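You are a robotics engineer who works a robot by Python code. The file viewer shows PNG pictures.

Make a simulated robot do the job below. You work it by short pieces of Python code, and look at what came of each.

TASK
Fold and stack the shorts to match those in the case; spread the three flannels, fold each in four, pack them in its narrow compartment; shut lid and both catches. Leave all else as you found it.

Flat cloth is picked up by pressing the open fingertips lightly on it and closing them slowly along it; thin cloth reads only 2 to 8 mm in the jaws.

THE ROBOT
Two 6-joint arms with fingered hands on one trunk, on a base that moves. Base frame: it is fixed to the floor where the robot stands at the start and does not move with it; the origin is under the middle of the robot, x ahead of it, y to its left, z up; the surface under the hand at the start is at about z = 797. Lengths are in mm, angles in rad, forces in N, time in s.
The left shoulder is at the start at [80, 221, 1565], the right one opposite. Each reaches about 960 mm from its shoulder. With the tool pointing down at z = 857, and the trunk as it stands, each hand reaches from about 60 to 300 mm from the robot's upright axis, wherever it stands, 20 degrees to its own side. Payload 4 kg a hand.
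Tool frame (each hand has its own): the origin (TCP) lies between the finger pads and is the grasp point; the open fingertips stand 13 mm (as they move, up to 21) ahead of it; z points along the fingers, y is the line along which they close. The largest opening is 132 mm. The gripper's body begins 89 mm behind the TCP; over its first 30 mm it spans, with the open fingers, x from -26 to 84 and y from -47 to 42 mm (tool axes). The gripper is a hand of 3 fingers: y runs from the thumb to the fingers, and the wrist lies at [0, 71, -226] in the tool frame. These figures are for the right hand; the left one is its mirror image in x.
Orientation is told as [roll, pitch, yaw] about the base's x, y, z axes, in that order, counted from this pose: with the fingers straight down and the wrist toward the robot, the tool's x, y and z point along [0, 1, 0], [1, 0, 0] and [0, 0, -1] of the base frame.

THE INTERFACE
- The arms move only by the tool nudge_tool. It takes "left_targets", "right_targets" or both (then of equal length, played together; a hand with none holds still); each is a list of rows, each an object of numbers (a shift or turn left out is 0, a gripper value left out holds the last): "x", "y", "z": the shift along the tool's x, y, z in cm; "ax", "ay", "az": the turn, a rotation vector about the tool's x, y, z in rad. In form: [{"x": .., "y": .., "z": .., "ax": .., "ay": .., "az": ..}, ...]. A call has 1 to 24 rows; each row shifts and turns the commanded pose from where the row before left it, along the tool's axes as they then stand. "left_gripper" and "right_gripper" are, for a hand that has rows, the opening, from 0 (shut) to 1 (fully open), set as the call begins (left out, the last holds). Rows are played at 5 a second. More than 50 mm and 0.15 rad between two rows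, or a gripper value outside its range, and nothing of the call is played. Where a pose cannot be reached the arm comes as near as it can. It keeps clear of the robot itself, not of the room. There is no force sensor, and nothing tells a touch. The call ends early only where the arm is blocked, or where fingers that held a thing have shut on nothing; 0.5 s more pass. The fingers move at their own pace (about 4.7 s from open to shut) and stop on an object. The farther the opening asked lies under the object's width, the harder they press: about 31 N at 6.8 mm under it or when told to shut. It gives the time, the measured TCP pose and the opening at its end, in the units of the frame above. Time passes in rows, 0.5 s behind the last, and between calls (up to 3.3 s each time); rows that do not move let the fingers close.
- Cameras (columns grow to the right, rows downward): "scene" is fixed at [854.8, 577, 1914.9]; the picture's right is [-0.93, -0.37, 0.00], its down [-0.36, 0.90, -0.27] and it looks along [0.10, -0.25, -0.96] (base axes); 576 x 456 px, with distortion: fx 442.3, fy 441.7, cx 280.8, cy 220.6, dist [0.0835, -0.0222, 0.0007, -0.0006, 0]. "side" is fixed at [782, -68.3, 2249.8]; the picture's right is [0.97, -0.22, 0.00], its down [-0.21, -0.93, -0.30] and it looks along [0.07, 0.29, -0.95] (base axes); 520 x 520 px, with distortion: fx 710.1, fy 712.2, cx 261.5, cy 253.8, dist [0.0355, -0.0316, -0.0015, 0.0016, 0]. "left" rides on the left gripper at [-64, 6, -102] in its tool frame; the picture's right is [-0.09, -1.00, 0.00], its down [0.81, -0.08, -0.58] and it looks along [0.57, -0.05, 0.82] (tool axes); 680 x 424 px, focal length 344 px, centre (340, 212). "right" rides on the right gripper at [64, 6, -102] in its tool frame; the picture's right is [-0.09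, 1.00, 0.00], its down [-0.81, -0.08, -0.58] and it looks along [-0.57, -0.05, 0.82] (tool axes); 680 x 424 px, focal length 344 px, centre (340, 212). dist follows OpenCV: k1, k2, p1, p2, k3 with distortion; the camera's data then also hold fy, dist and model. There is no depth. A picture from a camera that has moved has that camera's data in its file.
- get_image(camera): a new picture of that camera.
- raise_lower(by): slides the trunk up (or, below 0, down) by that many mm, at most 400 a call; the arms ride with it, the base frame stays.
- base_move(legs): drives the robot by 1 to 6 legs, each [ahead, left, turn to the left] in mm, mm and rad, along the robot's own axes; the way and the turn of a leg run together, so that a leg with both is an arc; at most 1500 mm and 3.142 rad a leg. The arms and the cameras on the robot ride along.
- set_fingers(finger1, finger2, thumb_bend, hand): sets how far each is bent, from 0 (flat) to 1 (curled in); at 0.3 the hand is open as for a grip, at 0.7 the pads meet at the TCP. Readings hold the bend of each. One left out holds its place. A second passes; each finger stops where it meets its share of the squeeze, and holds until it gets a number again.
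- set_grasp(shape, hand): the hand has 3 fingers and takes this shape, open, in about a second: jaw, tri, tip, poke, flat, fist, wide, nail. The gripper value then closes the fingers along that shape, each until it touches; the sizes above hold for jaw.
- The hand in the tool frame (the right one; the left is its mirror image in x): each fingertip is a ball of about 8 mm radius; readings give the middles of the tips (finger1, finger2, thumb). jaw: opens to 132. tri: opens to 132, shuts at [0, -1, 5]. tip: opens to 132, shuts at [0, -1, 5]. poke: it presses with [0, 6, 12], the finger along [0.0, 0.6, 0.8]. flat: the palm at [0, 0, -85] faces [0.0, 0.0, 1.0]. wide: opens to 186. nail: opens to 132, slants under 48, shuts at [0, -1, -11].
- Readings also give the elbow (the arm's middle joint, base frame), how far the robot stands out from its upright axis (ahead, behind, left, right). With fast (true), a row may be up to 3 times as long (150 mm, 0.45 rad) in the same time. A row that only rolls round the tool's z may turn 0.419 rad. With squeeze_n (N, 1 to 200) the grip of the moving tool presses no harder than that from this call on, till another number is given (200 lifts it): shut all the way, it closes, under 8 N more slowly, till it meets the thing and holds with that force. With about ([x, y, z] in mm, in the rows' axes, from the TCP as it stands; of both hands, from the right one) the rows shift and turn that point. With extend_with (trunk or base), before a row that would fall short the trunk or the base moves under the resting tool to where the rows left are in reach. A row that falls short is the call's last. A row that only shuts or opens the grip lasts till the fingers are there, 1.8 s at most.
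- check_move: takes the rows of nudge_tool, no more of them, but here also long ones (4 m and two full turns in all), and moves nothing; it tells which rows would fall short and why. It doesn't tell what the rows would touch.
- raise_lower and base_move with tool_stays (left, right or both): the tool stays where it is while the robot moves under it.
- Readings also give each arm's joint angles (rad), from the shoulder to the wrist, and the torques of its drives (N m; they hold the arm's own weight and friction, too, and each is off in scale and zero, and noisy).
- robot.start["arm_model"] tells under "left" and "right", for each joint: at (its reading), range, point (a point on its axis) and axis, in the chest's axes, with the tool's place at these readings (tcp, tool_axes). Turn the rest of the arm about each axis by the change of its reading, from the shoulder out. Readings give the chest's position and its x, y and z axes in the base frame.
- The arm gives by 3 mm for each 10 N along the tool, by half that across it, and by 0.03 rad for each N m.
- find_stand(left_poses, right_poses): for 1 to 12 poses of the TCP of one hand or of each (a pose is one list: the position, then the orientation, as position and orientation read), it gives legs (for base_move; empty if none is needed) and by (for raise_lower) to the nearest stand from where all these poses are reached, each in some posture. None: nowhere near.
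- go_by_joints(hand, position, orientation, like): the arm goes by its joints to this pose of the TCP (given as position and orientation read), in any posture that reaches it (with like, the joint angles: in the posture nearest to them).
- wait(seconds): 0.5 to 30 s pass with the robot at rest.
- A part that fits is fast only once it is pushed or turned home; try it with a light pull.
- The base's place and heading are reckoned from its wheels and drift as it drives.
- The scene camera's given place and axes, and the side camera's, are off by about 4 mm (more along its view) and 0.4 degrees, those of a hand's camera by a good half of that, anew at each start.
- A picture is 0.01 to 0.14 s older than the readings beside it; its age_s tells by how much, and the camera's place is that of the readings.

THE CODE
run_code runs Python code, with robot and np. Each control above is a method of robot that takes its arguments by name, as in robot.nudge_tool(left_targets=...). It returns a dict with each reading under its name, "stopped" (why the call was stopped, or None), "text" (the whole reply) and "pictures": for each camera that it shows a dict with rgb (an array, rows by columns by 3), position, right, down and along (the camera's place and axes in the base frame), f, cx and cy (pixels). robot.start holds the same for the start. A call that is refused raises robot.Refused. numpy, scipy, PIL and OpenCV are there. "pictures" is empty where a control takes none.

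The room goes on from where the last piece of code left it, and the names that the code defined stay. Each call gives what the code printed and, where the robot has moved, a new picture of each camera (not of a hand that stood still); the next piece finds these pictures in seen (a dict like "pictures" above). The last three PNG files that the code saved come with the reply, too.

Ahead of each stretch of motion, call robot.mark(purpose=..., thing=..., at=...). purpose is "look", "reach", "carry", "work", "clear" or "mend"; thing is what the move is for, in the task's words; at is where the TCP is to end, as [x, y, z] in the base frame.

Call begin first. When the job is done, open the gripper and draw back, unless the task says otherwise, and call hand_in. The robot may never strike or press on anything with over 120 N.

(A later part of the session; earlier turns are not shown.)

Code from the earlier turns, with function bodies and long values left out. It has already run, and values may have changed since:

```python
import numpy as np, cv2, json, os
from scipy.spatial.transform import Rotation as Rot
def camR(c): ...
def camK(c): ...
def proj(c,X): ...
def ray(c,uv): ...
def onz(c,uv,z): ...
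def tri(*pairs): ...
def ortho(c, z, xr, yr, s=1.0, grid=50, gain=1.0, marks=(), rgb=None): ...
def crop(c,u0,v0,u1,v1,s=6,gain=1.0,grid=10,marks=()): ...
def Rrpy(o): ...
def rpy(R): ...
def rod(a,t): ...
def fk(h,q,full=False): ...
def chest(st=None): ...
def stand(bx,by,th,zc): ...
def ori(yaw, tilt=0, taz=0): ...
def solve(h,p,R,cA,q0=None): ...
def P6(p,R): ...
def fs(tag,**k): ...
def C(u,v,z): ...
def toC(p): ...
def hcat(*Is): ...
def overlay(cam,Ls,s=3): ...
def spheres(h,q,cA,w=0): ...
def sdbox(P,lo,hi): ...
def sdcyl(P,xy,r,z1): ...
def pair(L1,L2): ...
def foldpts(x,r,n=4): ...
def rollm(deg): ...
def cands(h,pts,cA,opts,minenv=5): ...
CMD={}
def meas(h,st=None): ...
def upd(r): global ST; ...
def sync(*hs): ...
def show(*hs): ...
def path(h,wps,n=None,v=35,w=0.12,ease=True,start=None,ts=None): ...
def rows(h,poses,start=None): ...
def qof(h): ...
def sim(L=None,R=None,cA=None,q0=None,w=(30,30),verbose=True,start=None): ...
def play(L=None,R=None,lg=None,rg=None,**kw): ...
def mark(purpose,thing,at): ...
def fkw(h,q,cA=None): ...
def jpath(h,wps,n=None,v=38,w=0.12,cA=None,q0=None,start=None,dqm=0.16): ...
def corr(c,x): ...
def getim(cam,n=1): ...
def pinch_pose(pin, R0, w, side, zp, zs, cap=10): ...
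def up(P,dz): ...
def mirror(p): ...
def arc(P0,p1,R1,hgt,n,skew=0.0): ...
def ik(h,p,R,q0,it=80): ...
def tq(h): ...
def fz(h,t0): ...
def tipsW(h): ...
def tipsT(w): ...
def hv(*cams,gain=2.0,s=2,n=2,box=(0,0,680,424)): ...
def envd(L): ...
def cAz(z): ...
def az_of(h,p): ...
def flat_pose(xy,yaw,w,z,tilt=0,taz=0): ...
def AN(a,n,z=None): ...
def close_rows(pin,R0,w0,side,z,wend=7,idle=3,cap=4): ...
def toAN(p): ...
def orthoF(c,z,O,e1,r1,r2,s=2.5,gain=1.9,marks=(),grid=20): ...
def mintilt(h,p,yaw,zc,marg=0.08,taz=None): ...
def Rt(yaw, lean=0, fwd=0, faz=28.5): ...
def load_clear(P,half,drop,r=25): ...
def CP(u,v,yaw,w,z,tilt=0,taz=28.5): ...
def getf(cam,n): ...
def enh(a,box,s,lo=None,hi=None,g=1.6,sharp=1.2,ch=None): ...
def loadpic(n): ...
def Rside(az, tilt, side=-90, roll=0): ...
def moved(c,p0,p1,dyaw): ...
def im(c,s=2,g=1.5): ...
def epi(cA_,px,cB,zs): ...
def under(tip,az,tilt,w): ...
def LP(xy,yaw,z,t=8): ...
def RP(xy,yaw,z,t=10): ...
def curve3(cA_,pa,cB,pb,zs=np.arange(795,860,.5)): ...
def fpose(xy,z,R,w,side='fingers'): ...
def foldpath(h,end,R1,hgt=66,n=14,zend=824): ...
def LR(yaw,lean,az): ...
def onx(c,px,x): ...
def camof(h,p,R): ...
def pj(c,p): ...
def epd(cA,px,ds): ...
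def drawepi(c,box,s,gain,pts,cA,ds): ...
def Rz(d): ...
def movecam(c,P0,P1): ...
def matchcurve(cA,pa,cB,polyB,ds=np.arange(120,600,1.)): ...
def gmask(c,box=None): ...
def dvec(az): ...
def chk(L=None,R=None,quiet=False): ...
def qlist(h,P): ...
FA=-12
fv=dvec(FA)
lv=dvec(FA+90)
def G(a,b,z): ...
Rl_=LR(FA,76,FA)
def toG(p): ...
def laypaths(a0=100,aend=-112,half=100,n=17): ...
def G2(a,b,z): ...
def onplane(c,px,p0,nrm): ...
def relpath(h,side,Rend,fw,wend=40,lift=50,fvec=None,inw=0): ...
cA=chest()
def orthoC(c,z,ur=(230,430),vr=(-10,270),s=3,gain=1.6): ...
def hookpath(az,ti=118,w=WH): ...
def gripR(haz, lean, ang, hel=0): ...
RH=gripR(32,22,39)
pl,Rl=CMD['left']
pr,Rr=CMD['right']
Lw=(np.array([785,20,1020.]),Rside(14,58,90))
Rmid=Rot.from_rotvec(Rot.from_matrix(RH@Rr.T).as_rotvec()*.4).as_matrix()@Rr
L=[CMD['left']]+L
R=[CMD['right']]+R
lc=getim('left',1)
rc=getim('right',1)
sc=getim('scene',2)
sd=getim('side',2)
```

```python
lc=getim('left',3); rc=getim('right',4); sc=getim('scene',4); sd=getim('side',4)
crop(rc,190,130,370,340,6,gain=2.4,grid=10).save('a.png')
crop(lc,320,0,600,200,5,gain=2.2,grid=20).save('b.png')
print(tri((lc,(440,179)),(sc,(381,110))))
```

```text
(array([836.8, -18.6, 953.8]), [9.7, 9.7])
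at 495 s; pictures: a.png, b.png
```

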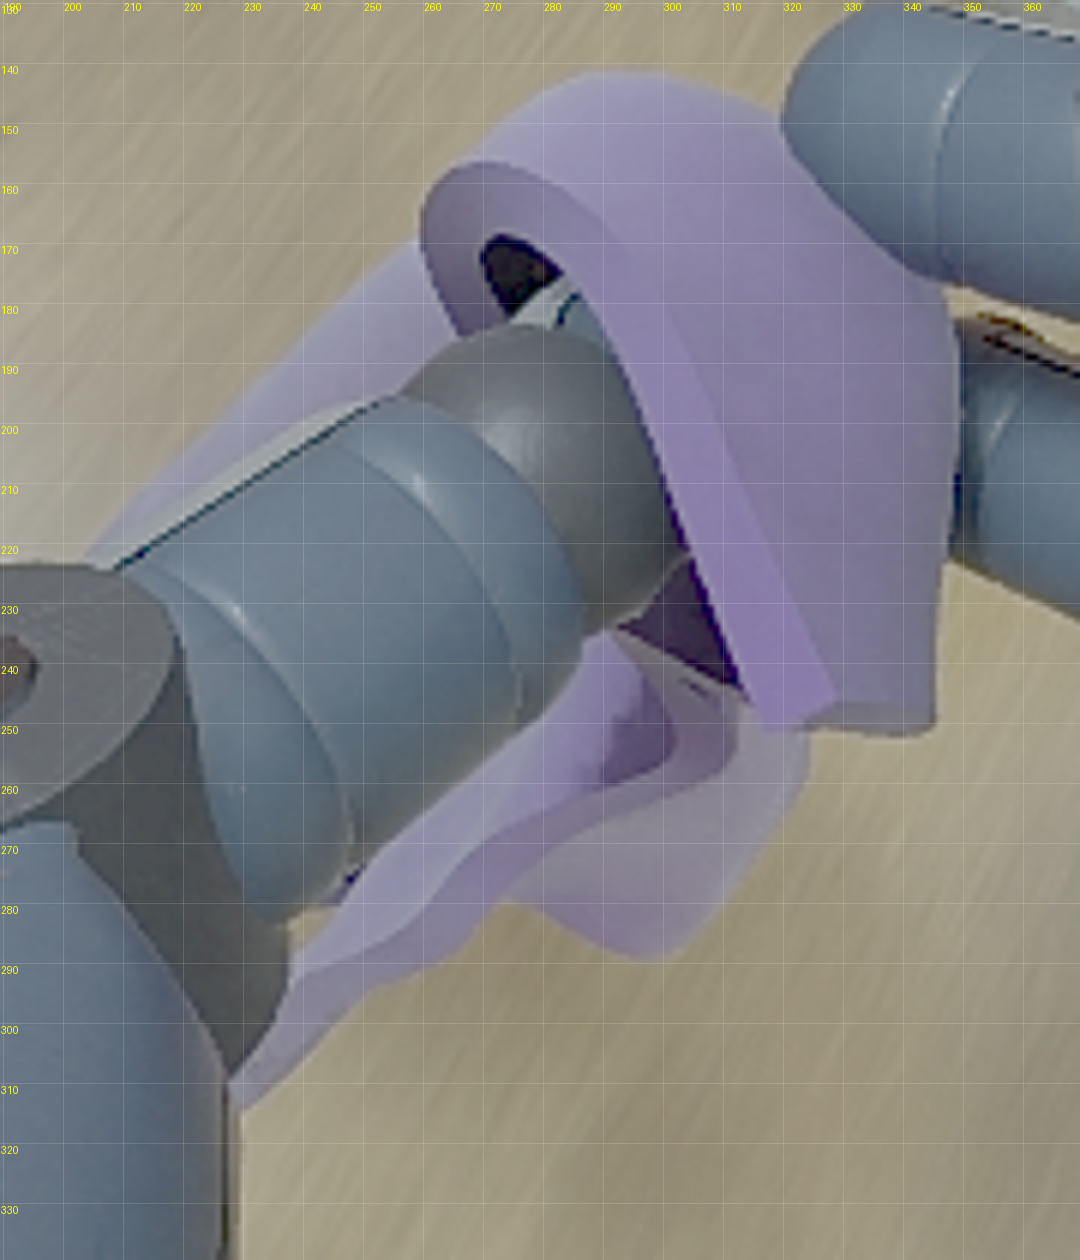

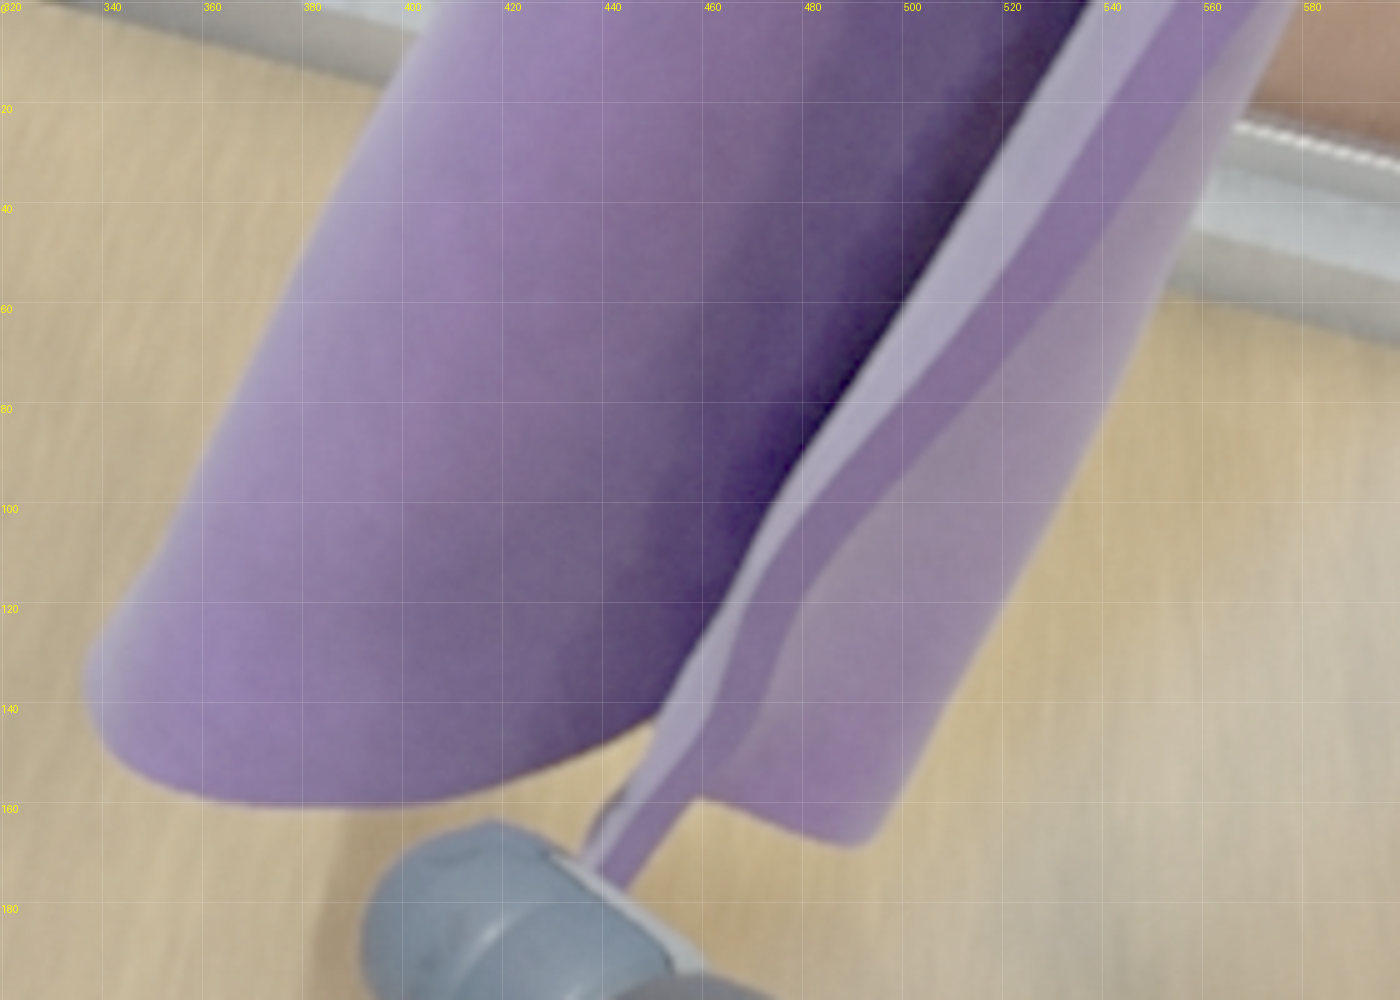

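```python
K,e=tri((rc,(227,313)),(sc,(381,110))); print('K',K.round(1),e,proj(lc,K),proj(sd,K))
polyE=[(381,110),(382,100),(384,92),(386,84),(388,70),(386,56)]
for pa in [(445,168),(462,146),(470,122),(490,92),(520,55),(560,3)]: print('edge',pa,matchcurve(lc,pa,sc,polyE,np.arange(120,330,1.)),matchcurve(lc,pa,rc,[(227,313),(243,295),(260,285),(275,272),(295,262),(306,255)],np.arange(120,330,1.)))
polyH=[(436,178),(438,168),(443,160),(448,150),(452,143)]
for pa in [(377,107),(373,105),(369,104)]: print('hem',pa,matchcurve(sc,pa,lc,polyH,np.arange(1050,1250,1.)))
print('lobe',tri((lc,(380,162)),(sc,(362,125))))
```

```text
K [837.1 -23.4 929.6] [4.8, 4.8] [419.0973673  203.74865571] [284.58712779 445.8720184 ]
edge (445, 168) (array([839.2, -24. , 972.6]), np.float64(0.1)) (array([916. , -52.1, 861.5]), np.float64(0.7))
edge (462, 146) (array([841.2, -25.2, 991.1]), np.float64(0.1)) (array([914.4, -52.2, 899.8]), np.float64(0.1))
edge (470, 122) (array([ 842.1,  -21.9, 1007. ]), np.float64(0.1)) (array([861.2, -28.3, 986.2]), np.float64(0.0))
edge (490, 92) (array([ 843.5,  -22.1, 1024.4]), np.float64(0.1)) (array([ 854.2,  -25.7, 1014.5]), np.float64(0.1))
edge (520, 55) (array([ 845.2,  -24. , 1041.8]), np.float64(0.3)) (array([ 861.4,  -29.6, 1029.6]), np.float64(0.0))
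edge (560, 3) (array([ 848.7,  -26. , 1059.3]), np.float64(0.2)) (array([ 841.2,  -23.4, 1063.6]), np.float64(0.0))
hem (377, 107) (array([844.1, -20. , 941.6]), np.float64(15.7))
hem (373, 105) (array([854.9, -26.9, 933. ]), np.float64(4.9))
hem (369, 104) (array([865. , -32. , 923.3]), np.float64(0.2))
lobe (array([866.8,  12.6, 907. ]), [7.2, 7.2])
at 495 s; pictures: none, as the robot has not moved
```

```python
lc=getim('left',2); rc=getim('right',3); sc=getim('scene',4); sd=getim('side',4)
ds=np.arange(1090,1220,10)
hcat(crop(sc,350,70,400,135,14,gain=2.2,grid=5),crop(rc,205,270,275,335,14,gain=2.2,grid=5)).save('a.png')
crop(lc,380,100,520,220,7,gain=2.2,grid=10).save('b.png')
```

```text
at 495 s; pictures: a.png, b.png
```

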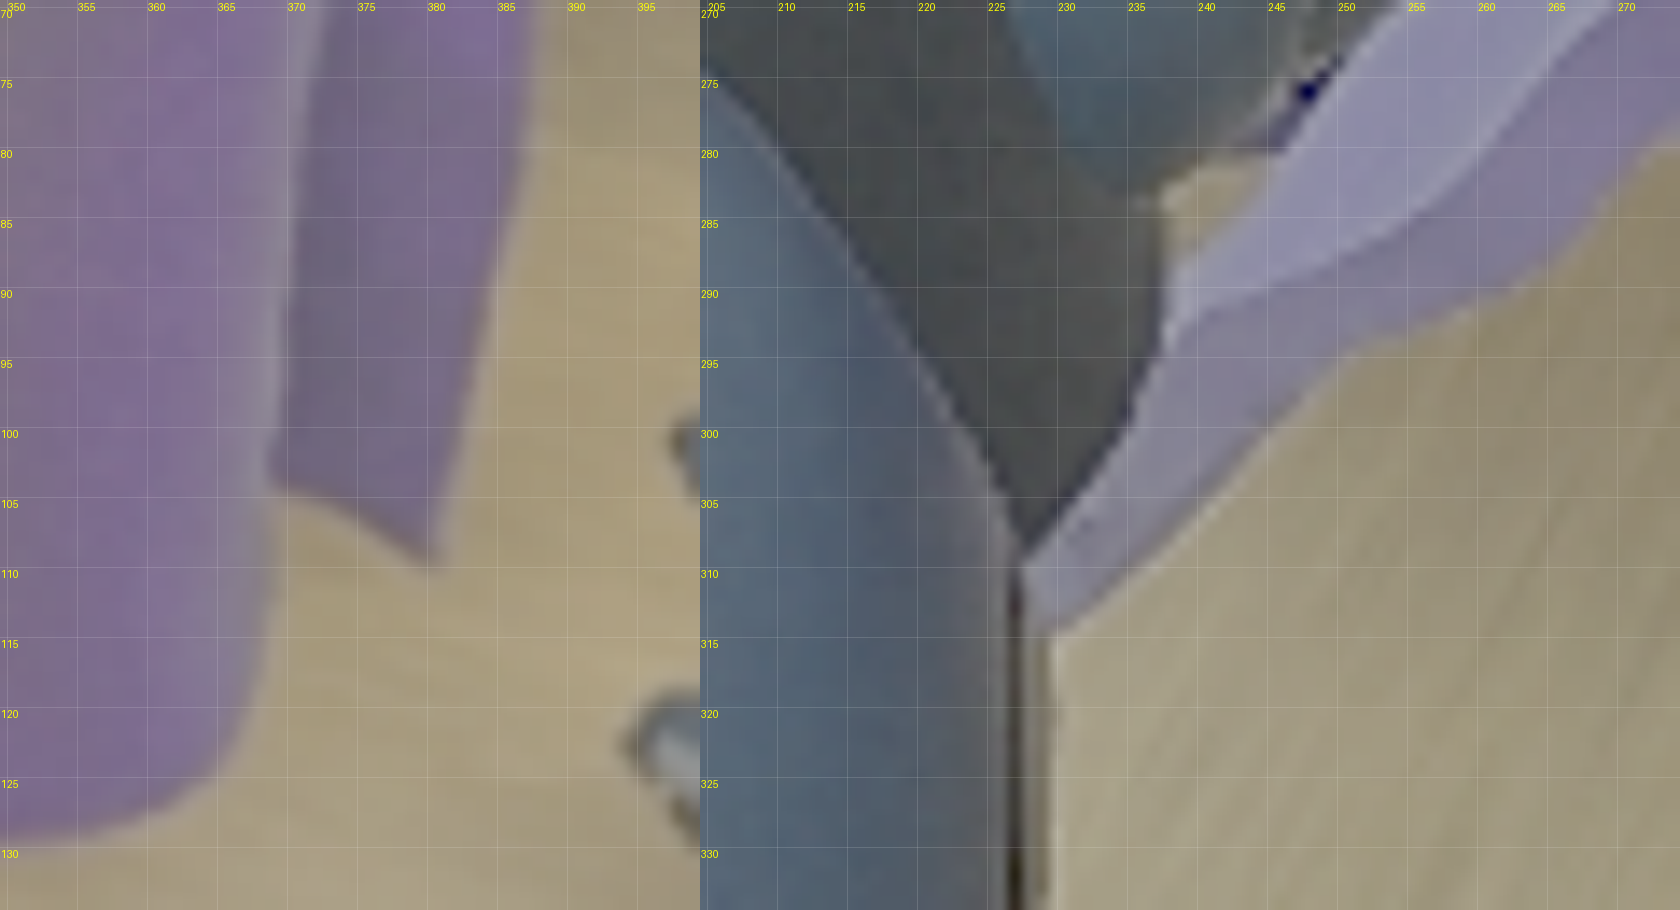

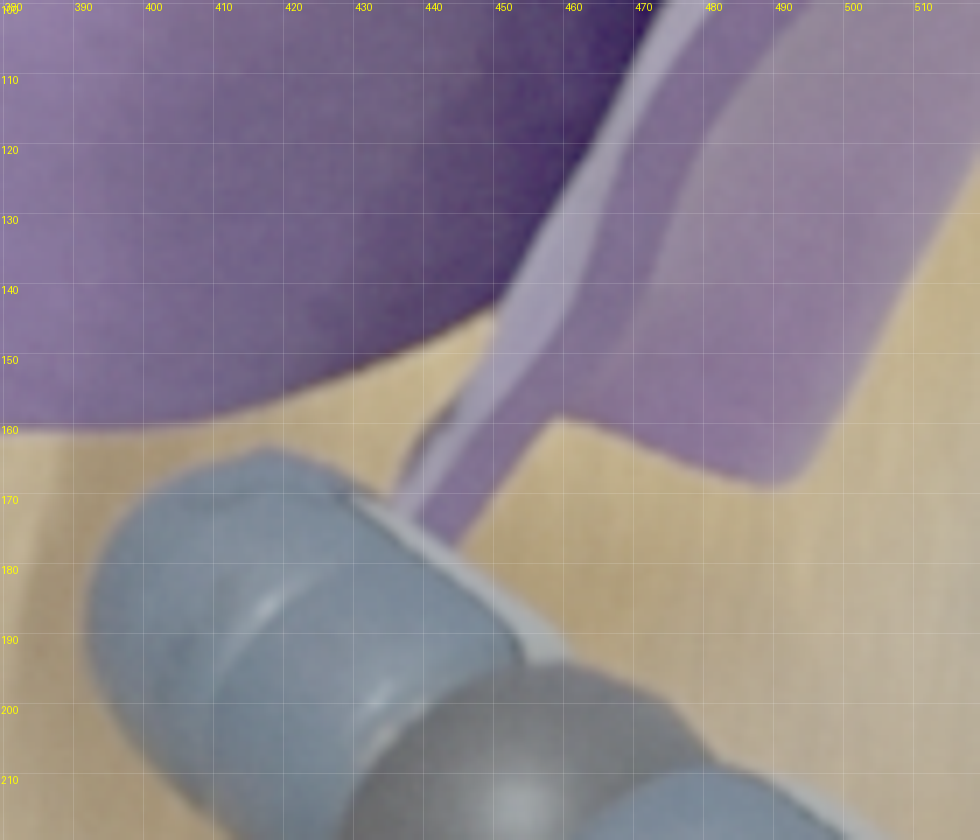

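```python
Rm=Rside(-12,72,90); pre=np.array([800,-21,966.])
L=path('left',[(np.array([792,0,990.]),Rside(2,65,90)),(pre,Rm)],n=8)
q,rep,pm=sim(L=L,w=(32,5))
if chk(L):
    mark('reach','purple flannel second corner',pre); play(L=L,lg=32); show('left')
    lc=getim('left',2); sc=getim('scene',3)
    hcat(crop(lc,200,0,500,260,4,gain=2,grid=20,marks=[K+[0,1,6]]),crop(sc,340,60,420,150,9,gain=2.2,grid=10)).save('a.png')
```

```text
left n 8 {'err': 0.0, 'marg': 0.128, 'env': (157, 'cab', 2), 'dq': 0.164, 'step': 12.334, 'rot': 0.082, 'sing': 0.942} q [ 0.34 -0.26  2.21  0.97 -0.99  0.87]
arm gap (72, 0)
left [800.2 -20.2 965.3] err [ 0.2  0.8 -0.7] [-0.003  0.002  0.002] w 32.4 tips [[-11.6, 24.4, 4.7], [12.2, 23.5, 4.2], [0.4, -25.4, 4.1]] q [0.34, -0.267, 0.0, 2.21, 0.972, -0.983, 0.866] tq [0.19, 5.78, -0.88, 9.09, 0.9, 0.73, -0.26]
t 496.7 stopped None chest [164.4, -24.5, 1318.6] base [159.4, -23.3, -0.486]
at 497 s; pictures: scene, left, side, a.png
```

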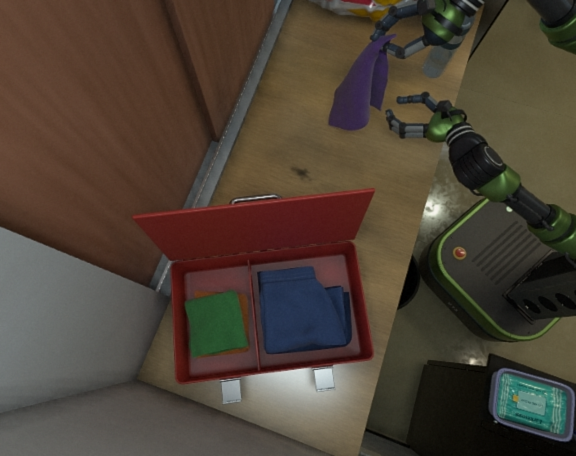

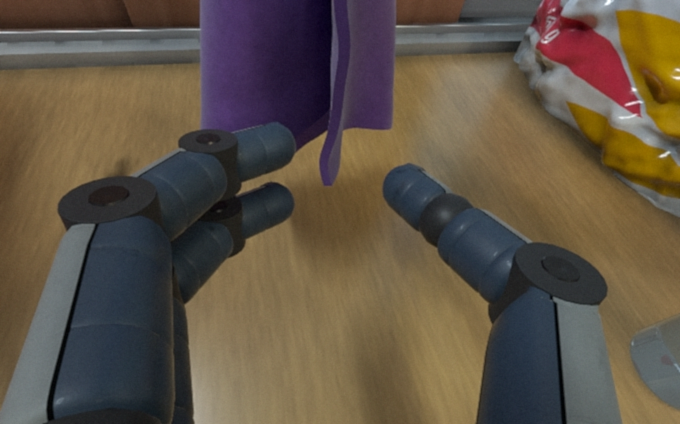

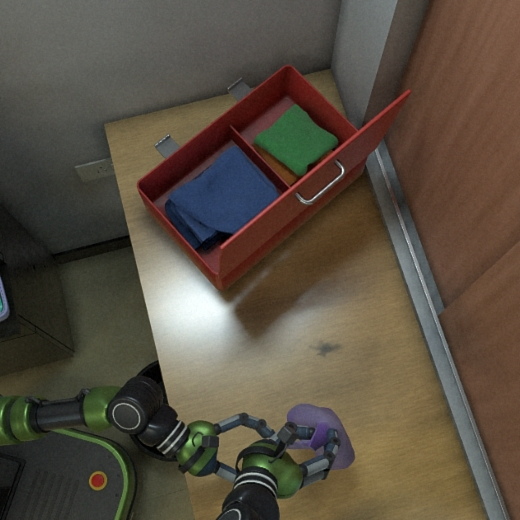

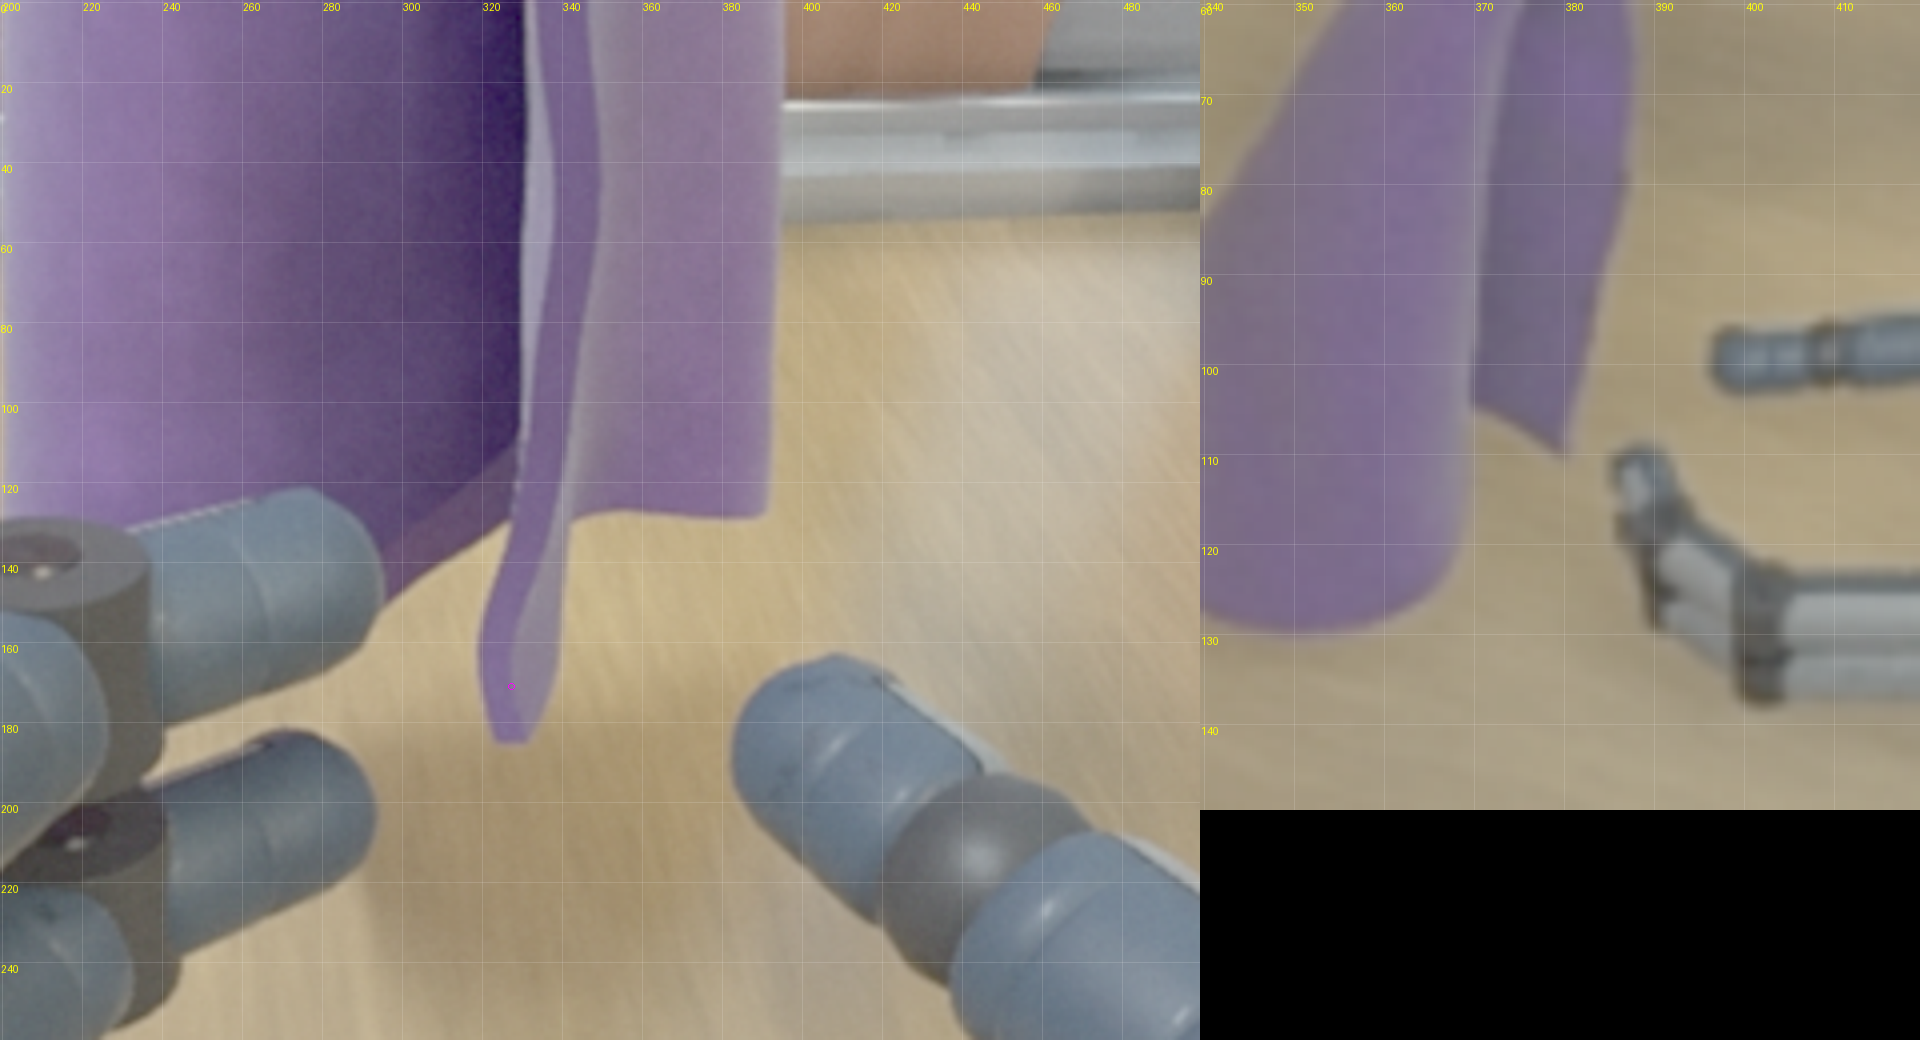

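```python
K,e=tri((lc,(327,185)),(sc,(380.3,110.3))); print(K.round(1),e)
Rm=Rside(-12,76,90)
ball=K+19.5*dvec(-16)+[1.5,0,18]; tgt=ball-Rm[:,2]*5-Rm[:,1]*6; print(tgt)
L=path('left',[(tgt,Rm)],n=6)
if e[0]<4 and chk(L):
    mark('reach','purple flannel second corner',tgt); play(L=L); show('left')
    lc=getim('left',2); sc=getim('scene',3)
    hcat(crop(lc,200,0,500,300,3,gain=2,grid=20),crop(sc,340,60,420,150,9,gain=2.2,grid=10)).save('a.png')
```

```text
[833.6 -21.9 929.4] [0.1, 0.1]
[847.85167074 -32.13513492 948.60960948]
left [847.6 -31.3 948.2] err [-0.3  0.8 -0.4] [-0.004  0.004  0.002] w 32.4 tips [[-11.6, 24.4, 4.7], [12.2, 23.5, 4.2], [0.4, -25.4, 4.1]] q [0.328, -0.164, 0.0, 2.028, 1.063, -0.892, 0.716] tq [0.27, 7.85, -0.49, 9.21, 0.91, 0.83, -0.24]
t 498.2 stopped None chest [164.7, -24.6, 1318.6] base [159.4, -23.3, -0.486]
at 499 s; pictures: scene, left, side, a.png
```

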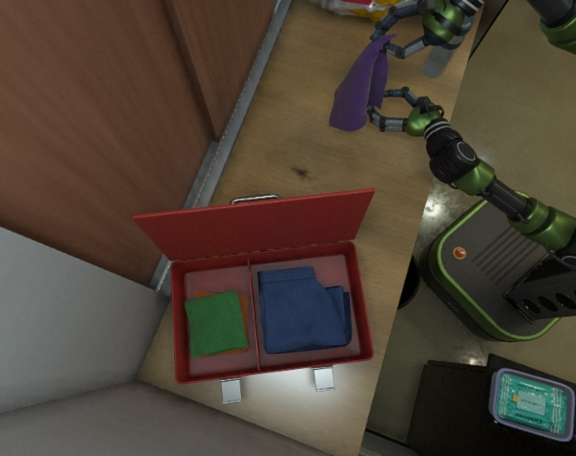

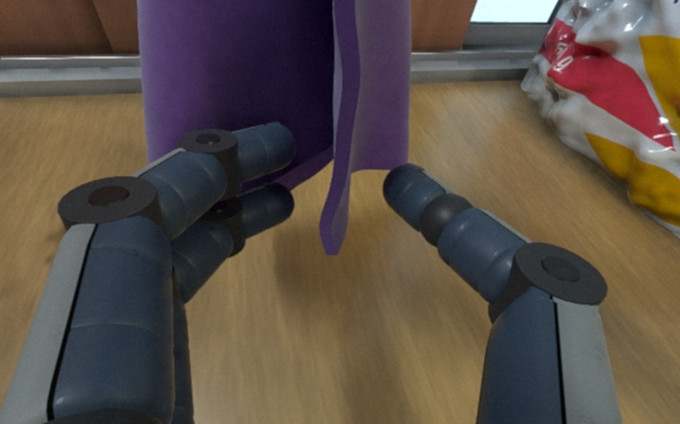

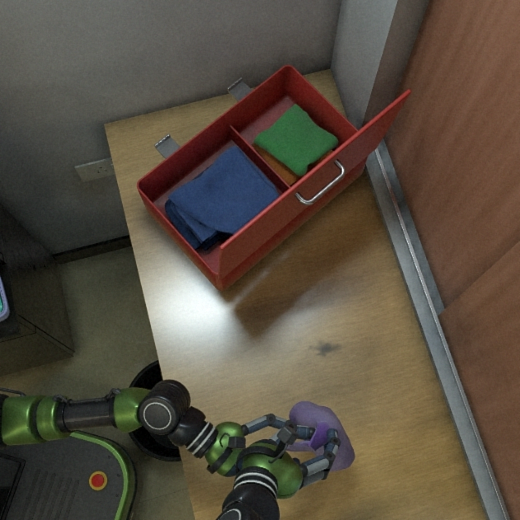

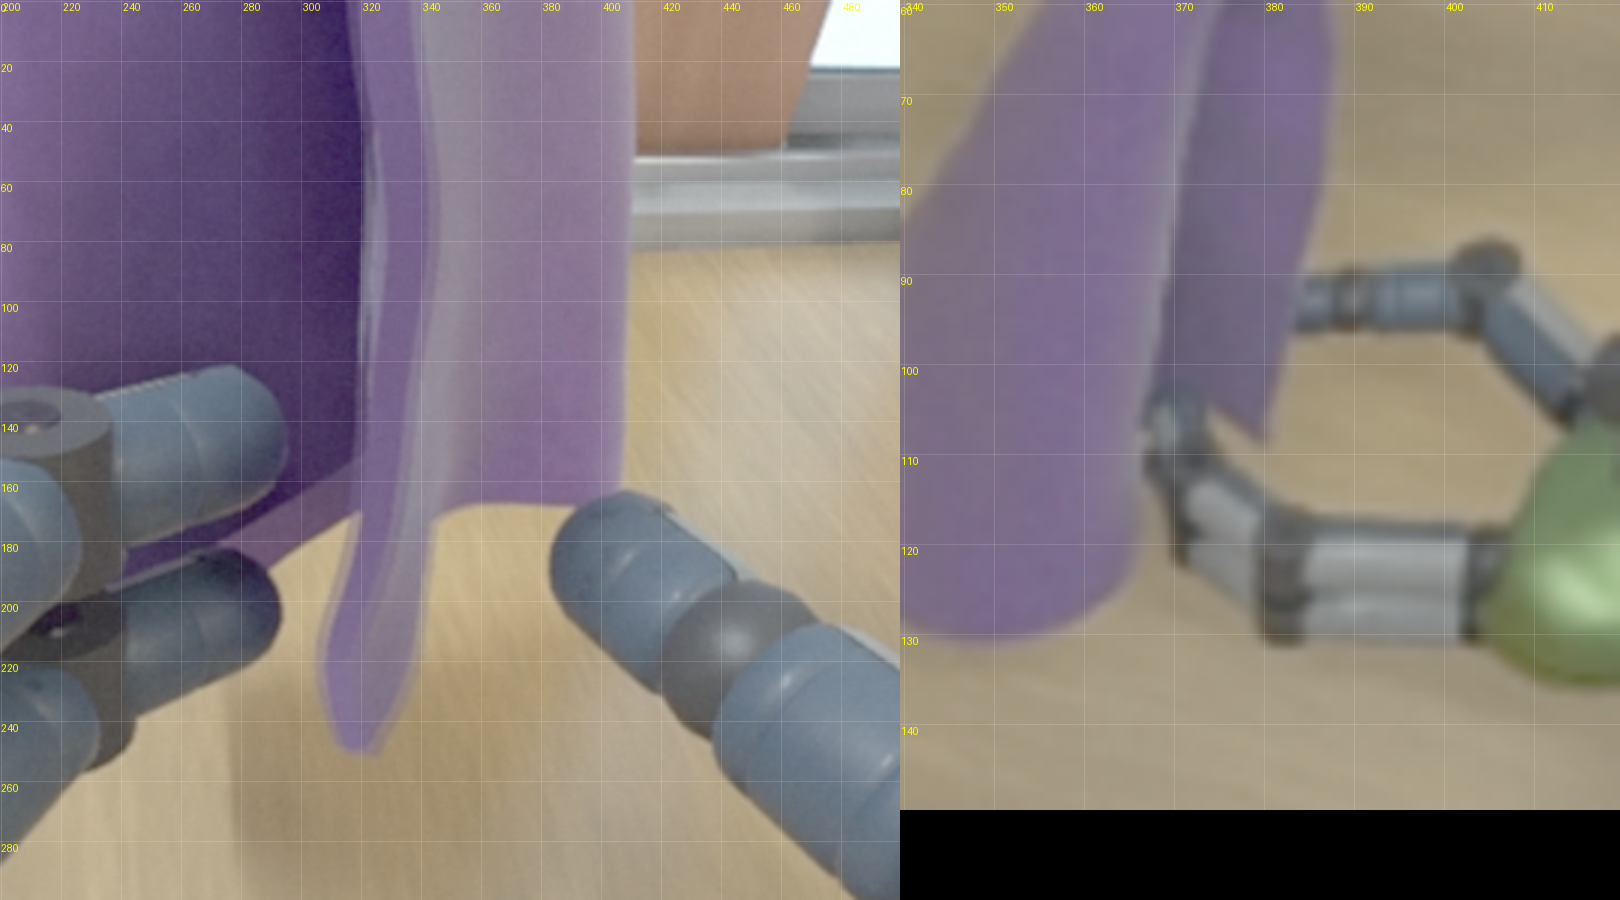

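```python
p,Rm=CMD['left']; p2=p+Rm[:,2]*3
mark('work','purple flannel second corner',p2)
play(L=[(p,Rm),(p+Rm[:,2]*1,Rm),(p+Rm[:,2]*2,Rm)]+[(p2,Rm)]*3,lg=0); show('left')
lc=getim('left',2); sc=getim('scene',3)
hcat(crop(lc,200,0,500,300,3,gain=2,grid=20),crop(sc,340,60,420,150,9,gain=2.2,grid=10)).save('a.png')
```

```text
left [850.7 -31.5 947.2] err [ 0.   1.2 -0.7] [-0.004  0.004  0.002] w 0.0 tips [[-12.2, 3.8, 6.2], [12.2, 4.6, 5.4], [-1.1, -9.5, 4.0]] q [0.33, -0.157, 0.0, 2.018, 1.065, -0.892, 0.712] tq [0.12, 7.31, -0.77, 9.04, 0.8, 0.67, -0.2]
t 502.6 stopped None chest [164.6, -24.6, 1318.6] base [159.4, -23.3, -0.486]
at 504 s; pictures: scene, left, side, a.png
```

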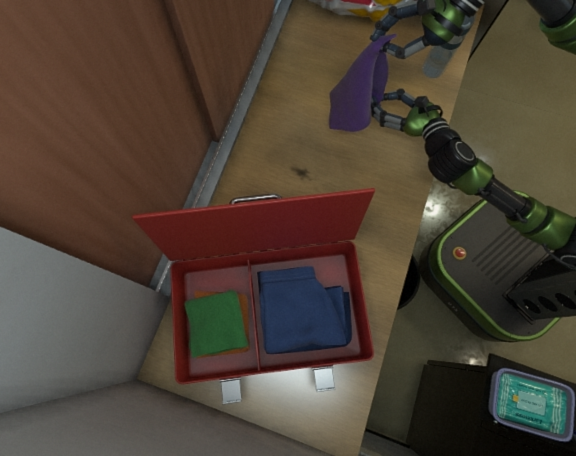

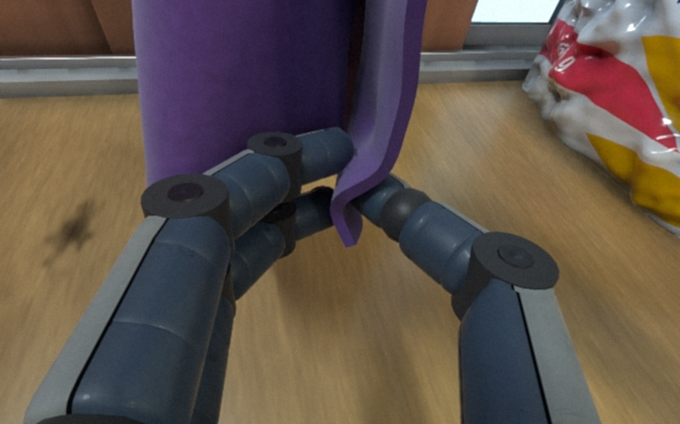

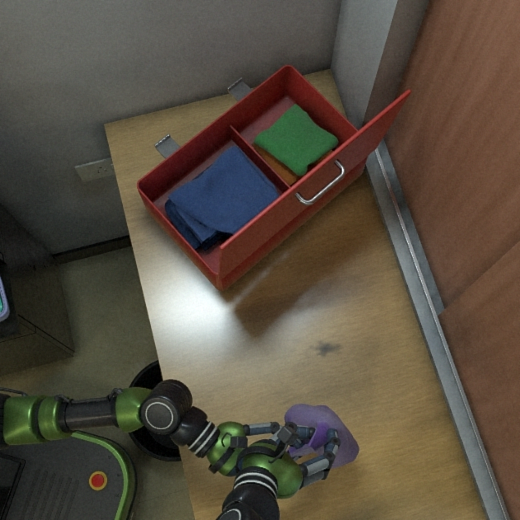

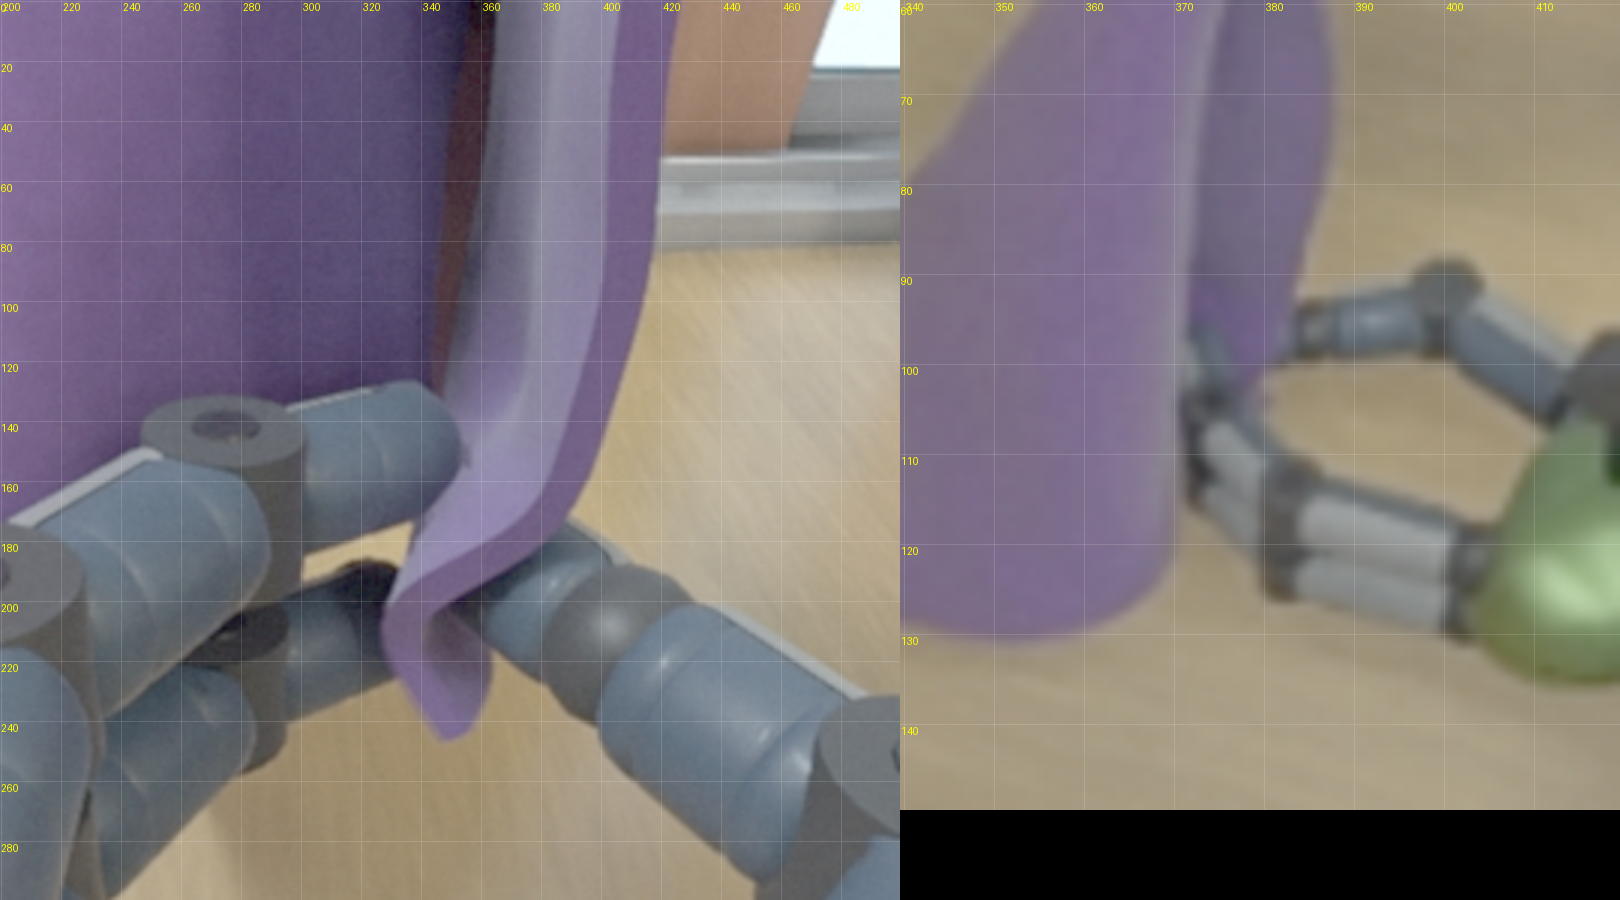

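```python
CEN=np.array([828,32,0.]); ANG=52
def RG(lean): return gripR(FA+90,lean,ANG)
R=path('right',[((890,-48,1135),gripR(46,36,43)),(G(100,-96,1072),RG(70))],n=17)
L=path('left',[((826,-8,975),ori(66,74,-12)),((850,52,1020),ori(36,74,-12)),((905,92,1052),ori(8,75,-12)),(G(100,96,1072),Rl_)],n=17)
q,rep,pm=sim(L=L,R=R,w=(5,5)); print([round(np.linalg.norm(a[0]-b[0])) for a,b in zip(L,R)]); print(chk(L,R))
wl=[];wr=[]
for a,z,hf,tl,tr in [(104,1028,99,76,70),(78,996,102,75,70),(20,945,102,72,66),(-48,878,102,66,60),(-92,837,102,60,55),(-114,825,102,57,52),(-100,852,103,58,52),(-62,880,104,58,50),(-5,888,104,56,48),(45,866,104,50,44),(80,828,104,42,38)]:
    wl.append((G(a,hf,z),LR(FA,tl,FA))); wr.append((G(a,-hf,z),RG(tr)))
L2,R2=path('left',wl,n=34,start=L[-1]),path('right',wr,n=34,start=R[-1])
q2,rep,pm=sim(L=L2,R=R2,w=(5,5),q0=q,start={'left':L[-1],'right':R[-1]})
```

```text
left n 17 {'err': 0.0, 'marg': 0.217, 'env': (86, 'lid', 15), 'dq': 0.118, 'step': 18.993, 'rot': 0.103, 'sing': 0.939} q [ 0.52  0.31  2.08  0.14 -1.77 -0.17]
right n 17 {'err': 0.0, 'marg': 0.249, 'env': (79, 'bottle', 16), 'dq': 0.08, 'step': 8.301, 'rot': 0.07, 'sing': 1.516} q [-0.6   0.78  1.27  0.35 -1.52 -0.17]
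arm gap (79, 6)
[203, 194, 183, 174, 166, 160, 156, 155, 155, 156, 160, 165, 171, 177, 184, 189, 192]
True
left n 34 {'err': 0.0, 'marg': 0.154, 'env': (52, 'table', 19), 'dq': 0.094, 'step': 20.807, 'rot': 0.049, 'sing': 1.528} q [ 0.5   0.33  1.55  0.01 -1.85 -0.22]
right n 34 {'err': 0.066, 'marg': 0.327, 'env': (-8, 'bottle', 29), 'dq': 0.359, 'step': 20.807, 'rot': 0.037, 'sing': 1.336, 'first_bad': 32.0} q [-0.56  0.92  0.46  0.5  -1.4  -0.23]
arm gap (103, 0)
at 508 s; pictures: scene, side
```

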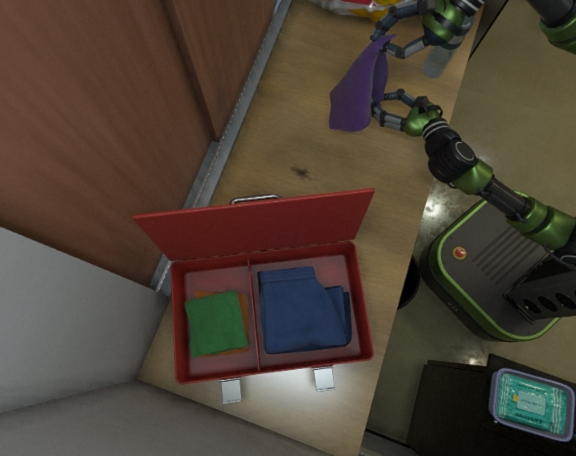

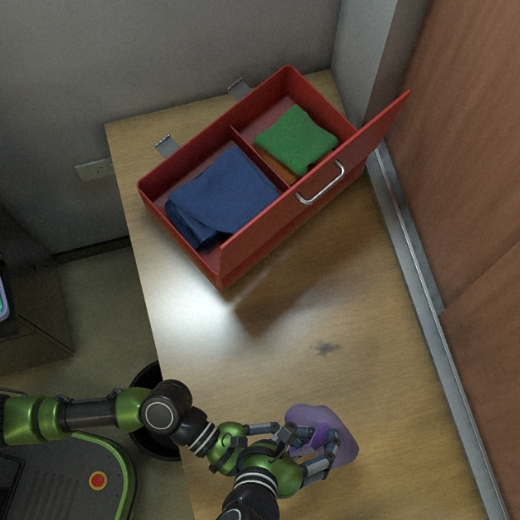

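```python
def plan(cen,fa,ang,verbose=False,te=44):
    global CEN,FA,fv,lv,ANG
    CEN=np.array([cen[0],cen[1],0.]); FA=fa; fv=dvec(FA); lv=dvec(FA+90); ANG=ang
    S={'left':(G(100,96,1072),LR(FA,76,FA)),'right':(G(100,-96,1072),RG(70))}
    q0={'left':solve('left',*S['left'],cA,[0.52,0.31,2.08,0.14,-1.77,-0.17])[0],'right':solve('right',*S['right'],cA,[-0.6,0.78,1.27,0.35,-1.52,-0.17])[0]}
    wl=[];wr=[]
    for a,z,hf,tl,tr in [(104,1028,99,76,70),(78,996,102,75,70),(20,945,102,72,66),(-48,878,102,66,60),(-92,837,102,60,55),(-114,825,102,57,52),(-100,852,103,58,52),(-62,880,104,58,52),(-5,888,104,56,50),(45,866,104,50,te+3),(80,828,104,42,te),(112,845,104,46,te+10)]:
        wl.append((G(a,hf,z),LR(FA,tl,FA))); wr.append((G(a,-hf,z),RG(tr)))
    L2,R2=path('left',wl,n=36,start=S['left']),path('right',wr,n=36,start=S['right'])
    q2,rep,pm=sim(L=L2,R=R2,w=(5,5),q0=q0,start=S,verbose=False)
    print(cen,fa,ang,{h:(round(rep[h]['err'],3),round(float(rep[h]['marg']),2),rep[h]['env']) for h in rep},pm,q2['right'][2].round(2),'nearR',G(-135,-130,0).round()[:2],'left q at near',solve('left',*wl[5],cA,q0['left'])[0][:2].round(2))
for cen in [(822,60),(820,80)]:
    for fa in (-14,-22):
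        for ang in (55,65): plan(cen,fa,ang)
```

```text
(822, 60) -14 55 {'left': (0.0, 0.16, (52, 'table', 19)), 'right': (0.0, 0.4, (27, 'bottle', 31))} (97, 0) 0.47 nearR [660. -33.] left q at near [ 0.83 -0.29]
(822, 60) -14 65 {'left': (0.0, 0.16, (52, 'table', 19)), 'right': (0.0, 0.39, (56, 'table', 18))} (75, 0) 0.57 nearR [660. -33.] left q at near [ 0.83 -0.29]
(822, 60) -22 55 {'left': (0.0, 0.17, (43, 'lid', 0)), 'right': (0.0, 0.47, (31, 'bottle', 33))} (97, 0) 0.81 nearR [648. -10.] left q at near [ 0.9  -0.19]
(822, 60) -22 65 {'left': (0.0, 0.17, (43, 'lid', 0)), 'right': (0.0, 0.41, (59, 'table', 18))} (75, 0) 0.82 nearR [648. -10.] left q at near [ 0.9  -0.19]
(820, 80) -14 55 {'left': (0.0, 0.16, (40, 'lid', 30)), 'right': (0.0, 0.37, (46, 'bottle', 31))} (97, 0) 0.45 nearR [658. -13.] left q at near [ 0.9  -0.27]
(820, 80) -14 65 {'left': (0.0, 0.16, (40, 'lid', 30)), 'right': (0.0, 0.41, (56, 'table', 18))} (75, 0) 0.54 nearR [658. -13.] left q at near [ 0.9  -0.27]
(820, 80) -22 55 {'left': (0.0, 0.16, (26, 'lid', 0)), 'right': (0.0, 0.48, (51, 'bottle', 33))} (97, 0) 0.8 nearR [646.  10.] left q at near [ 0.96 -0.18]
(820, 80) -22 65 {'left': (0.0, 0.16, (26, 'lid', 0)), 'right': (0.0, 0.43, (60, 'table', 18))} (75, 0) 0.79 nearR [646.  10.] left q at near [ 0.96 -0.18]
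at 508 s; pictures: none, as the robot has not moved
```

```python
plan((826,62),-19,56); Rl_=LR(FA,76,FA)
R=path('right',[((890,-38,1135),gripR(44,36,44)),(G(98,-98,1072),RG(70))],n=18)
L=path('left',[((826,-2,975),ori(66,74,-12)),((852,68,1020),ori(33,74,-15)),((912,112,1052),ori(3,75,-18)),(G(98,98,1072),Rl_)],n=18)
q,rep,pm=sim(L=L,R=R,w=(5,5)); print([round(np.linalg.norm(a[0]-b[0])) for a,b in zip(L,R)])
if chk(L,R) and pm[0]>25 and rep['left']['env'][0]>25:
    mark('work','spread purple flannel',L[-1][0]); play(L=L,R=R); show()
```

```text
(826, 62) -19 56 {'left': (0.0, 0.17, (45, 'lid', 0)), 'right': (0.0, 0.45, (34, 'bottle', 33))} (95, 0) 0.68 nearR [656. -17.] left q at near [ 0.88 -0.22]
left n 18 {'err': 0.0, 'marg': 0.183, 'env': (44, 'lid', 15), 'dq': 0.12, 'step': 19.697, 'rot': 0.099, 'sing': 0.94} q [ 0.62  0.34  2.03  0.27 -1.79 -0.32]
right n 18 {'err': 0.0, 'marg': 0.264, 'env': (115, 'bottle', 17), 'dq': 0.056, 'step': 7.446, 'rot': 0.06, 'sing': 1.53} q [-0.7   0.71  1.4   0.17 -1.53  0.08]
arm gap (78, 12)
[203, 194, 185, 176, 168, 163, 158, 156, 155, 156, 159, 164, 170, 175, 182, 189, 194, 196]
left [ 950.   122.1 1070.7] err [-0.6 -0.7 -1.3] [-0.004  0.005 -0.003] w 0.0 tips [[-11.5, 3.7, 4.9], [12.2, 4.6, 5.4], [0.5, -8.8, 3.7]] q [0.618, 0.337, 0.0, 2.035, 0.278, -1.789, -0.321] tq [2.48, 16.13, -0.8, 7.32, -0.94, 1.53, 0.45]
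right [ 887.4  -60.  1072. ] err [0.6 2.6 0. ] [ 0.    -0.003  0.005] w 0.0 tips [[11.5, 2.8, 4.2], [-11.7, 2.8, 7.0], [-0.4, -7.3, 3.6]] q [-0.705, 0.707, 0.0, 1.41, 0.171, -1.525, 0.08] tq [2.33, 19.17, 0.06, 3.67, -1.28, 0.34, 0.39]
t 514.1 stopped None chest [165.2, -24.3, 1318.6] base [159.4, -23.3, -0.486]
at 514 s; pictures: scene, right, left, side
```

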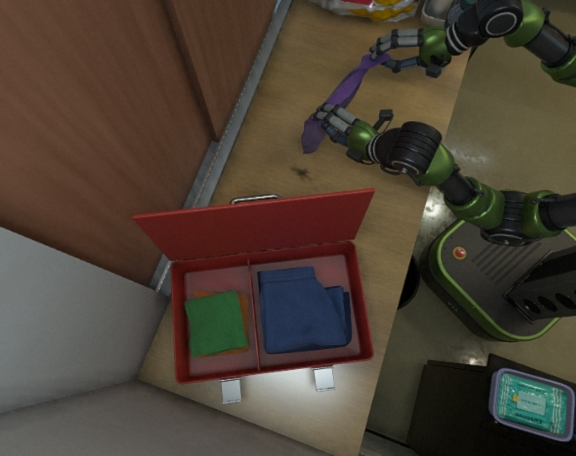

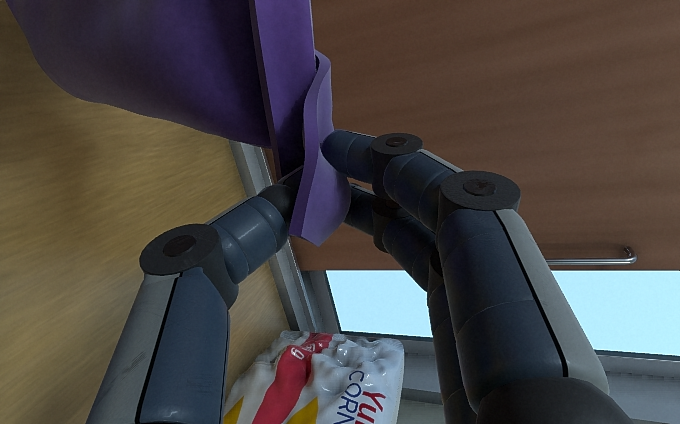

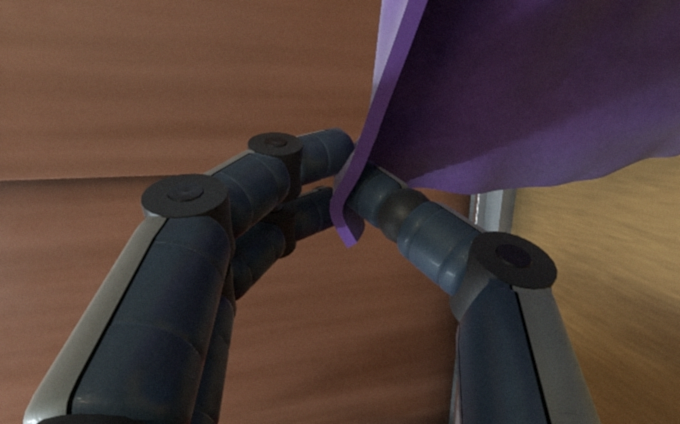

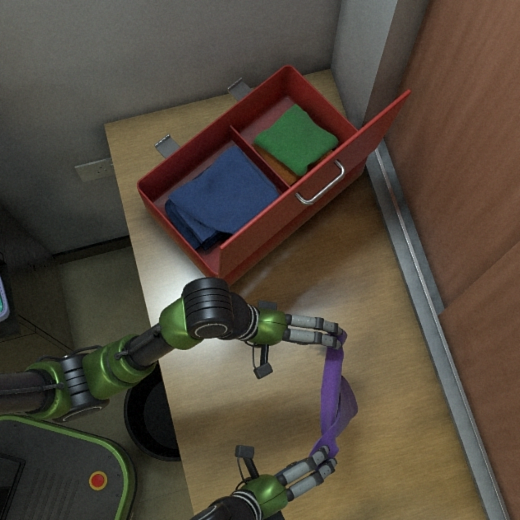

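```python
lc=getim('left',1); sc=getim('scene',3); sd=getim('side',3); rc=getim('right',1)
hcat(crop(sc,265,30,405,190,6,gain=1.8,grid=10),crop(sd,280,310,380,490,5,gain=1.6,grid=10)).save('a.png')
hv('left','right',s=1,gain=2.0,n=1).save('b.png')
```

```text
at 517 s; pictures: a.png, b.png
```

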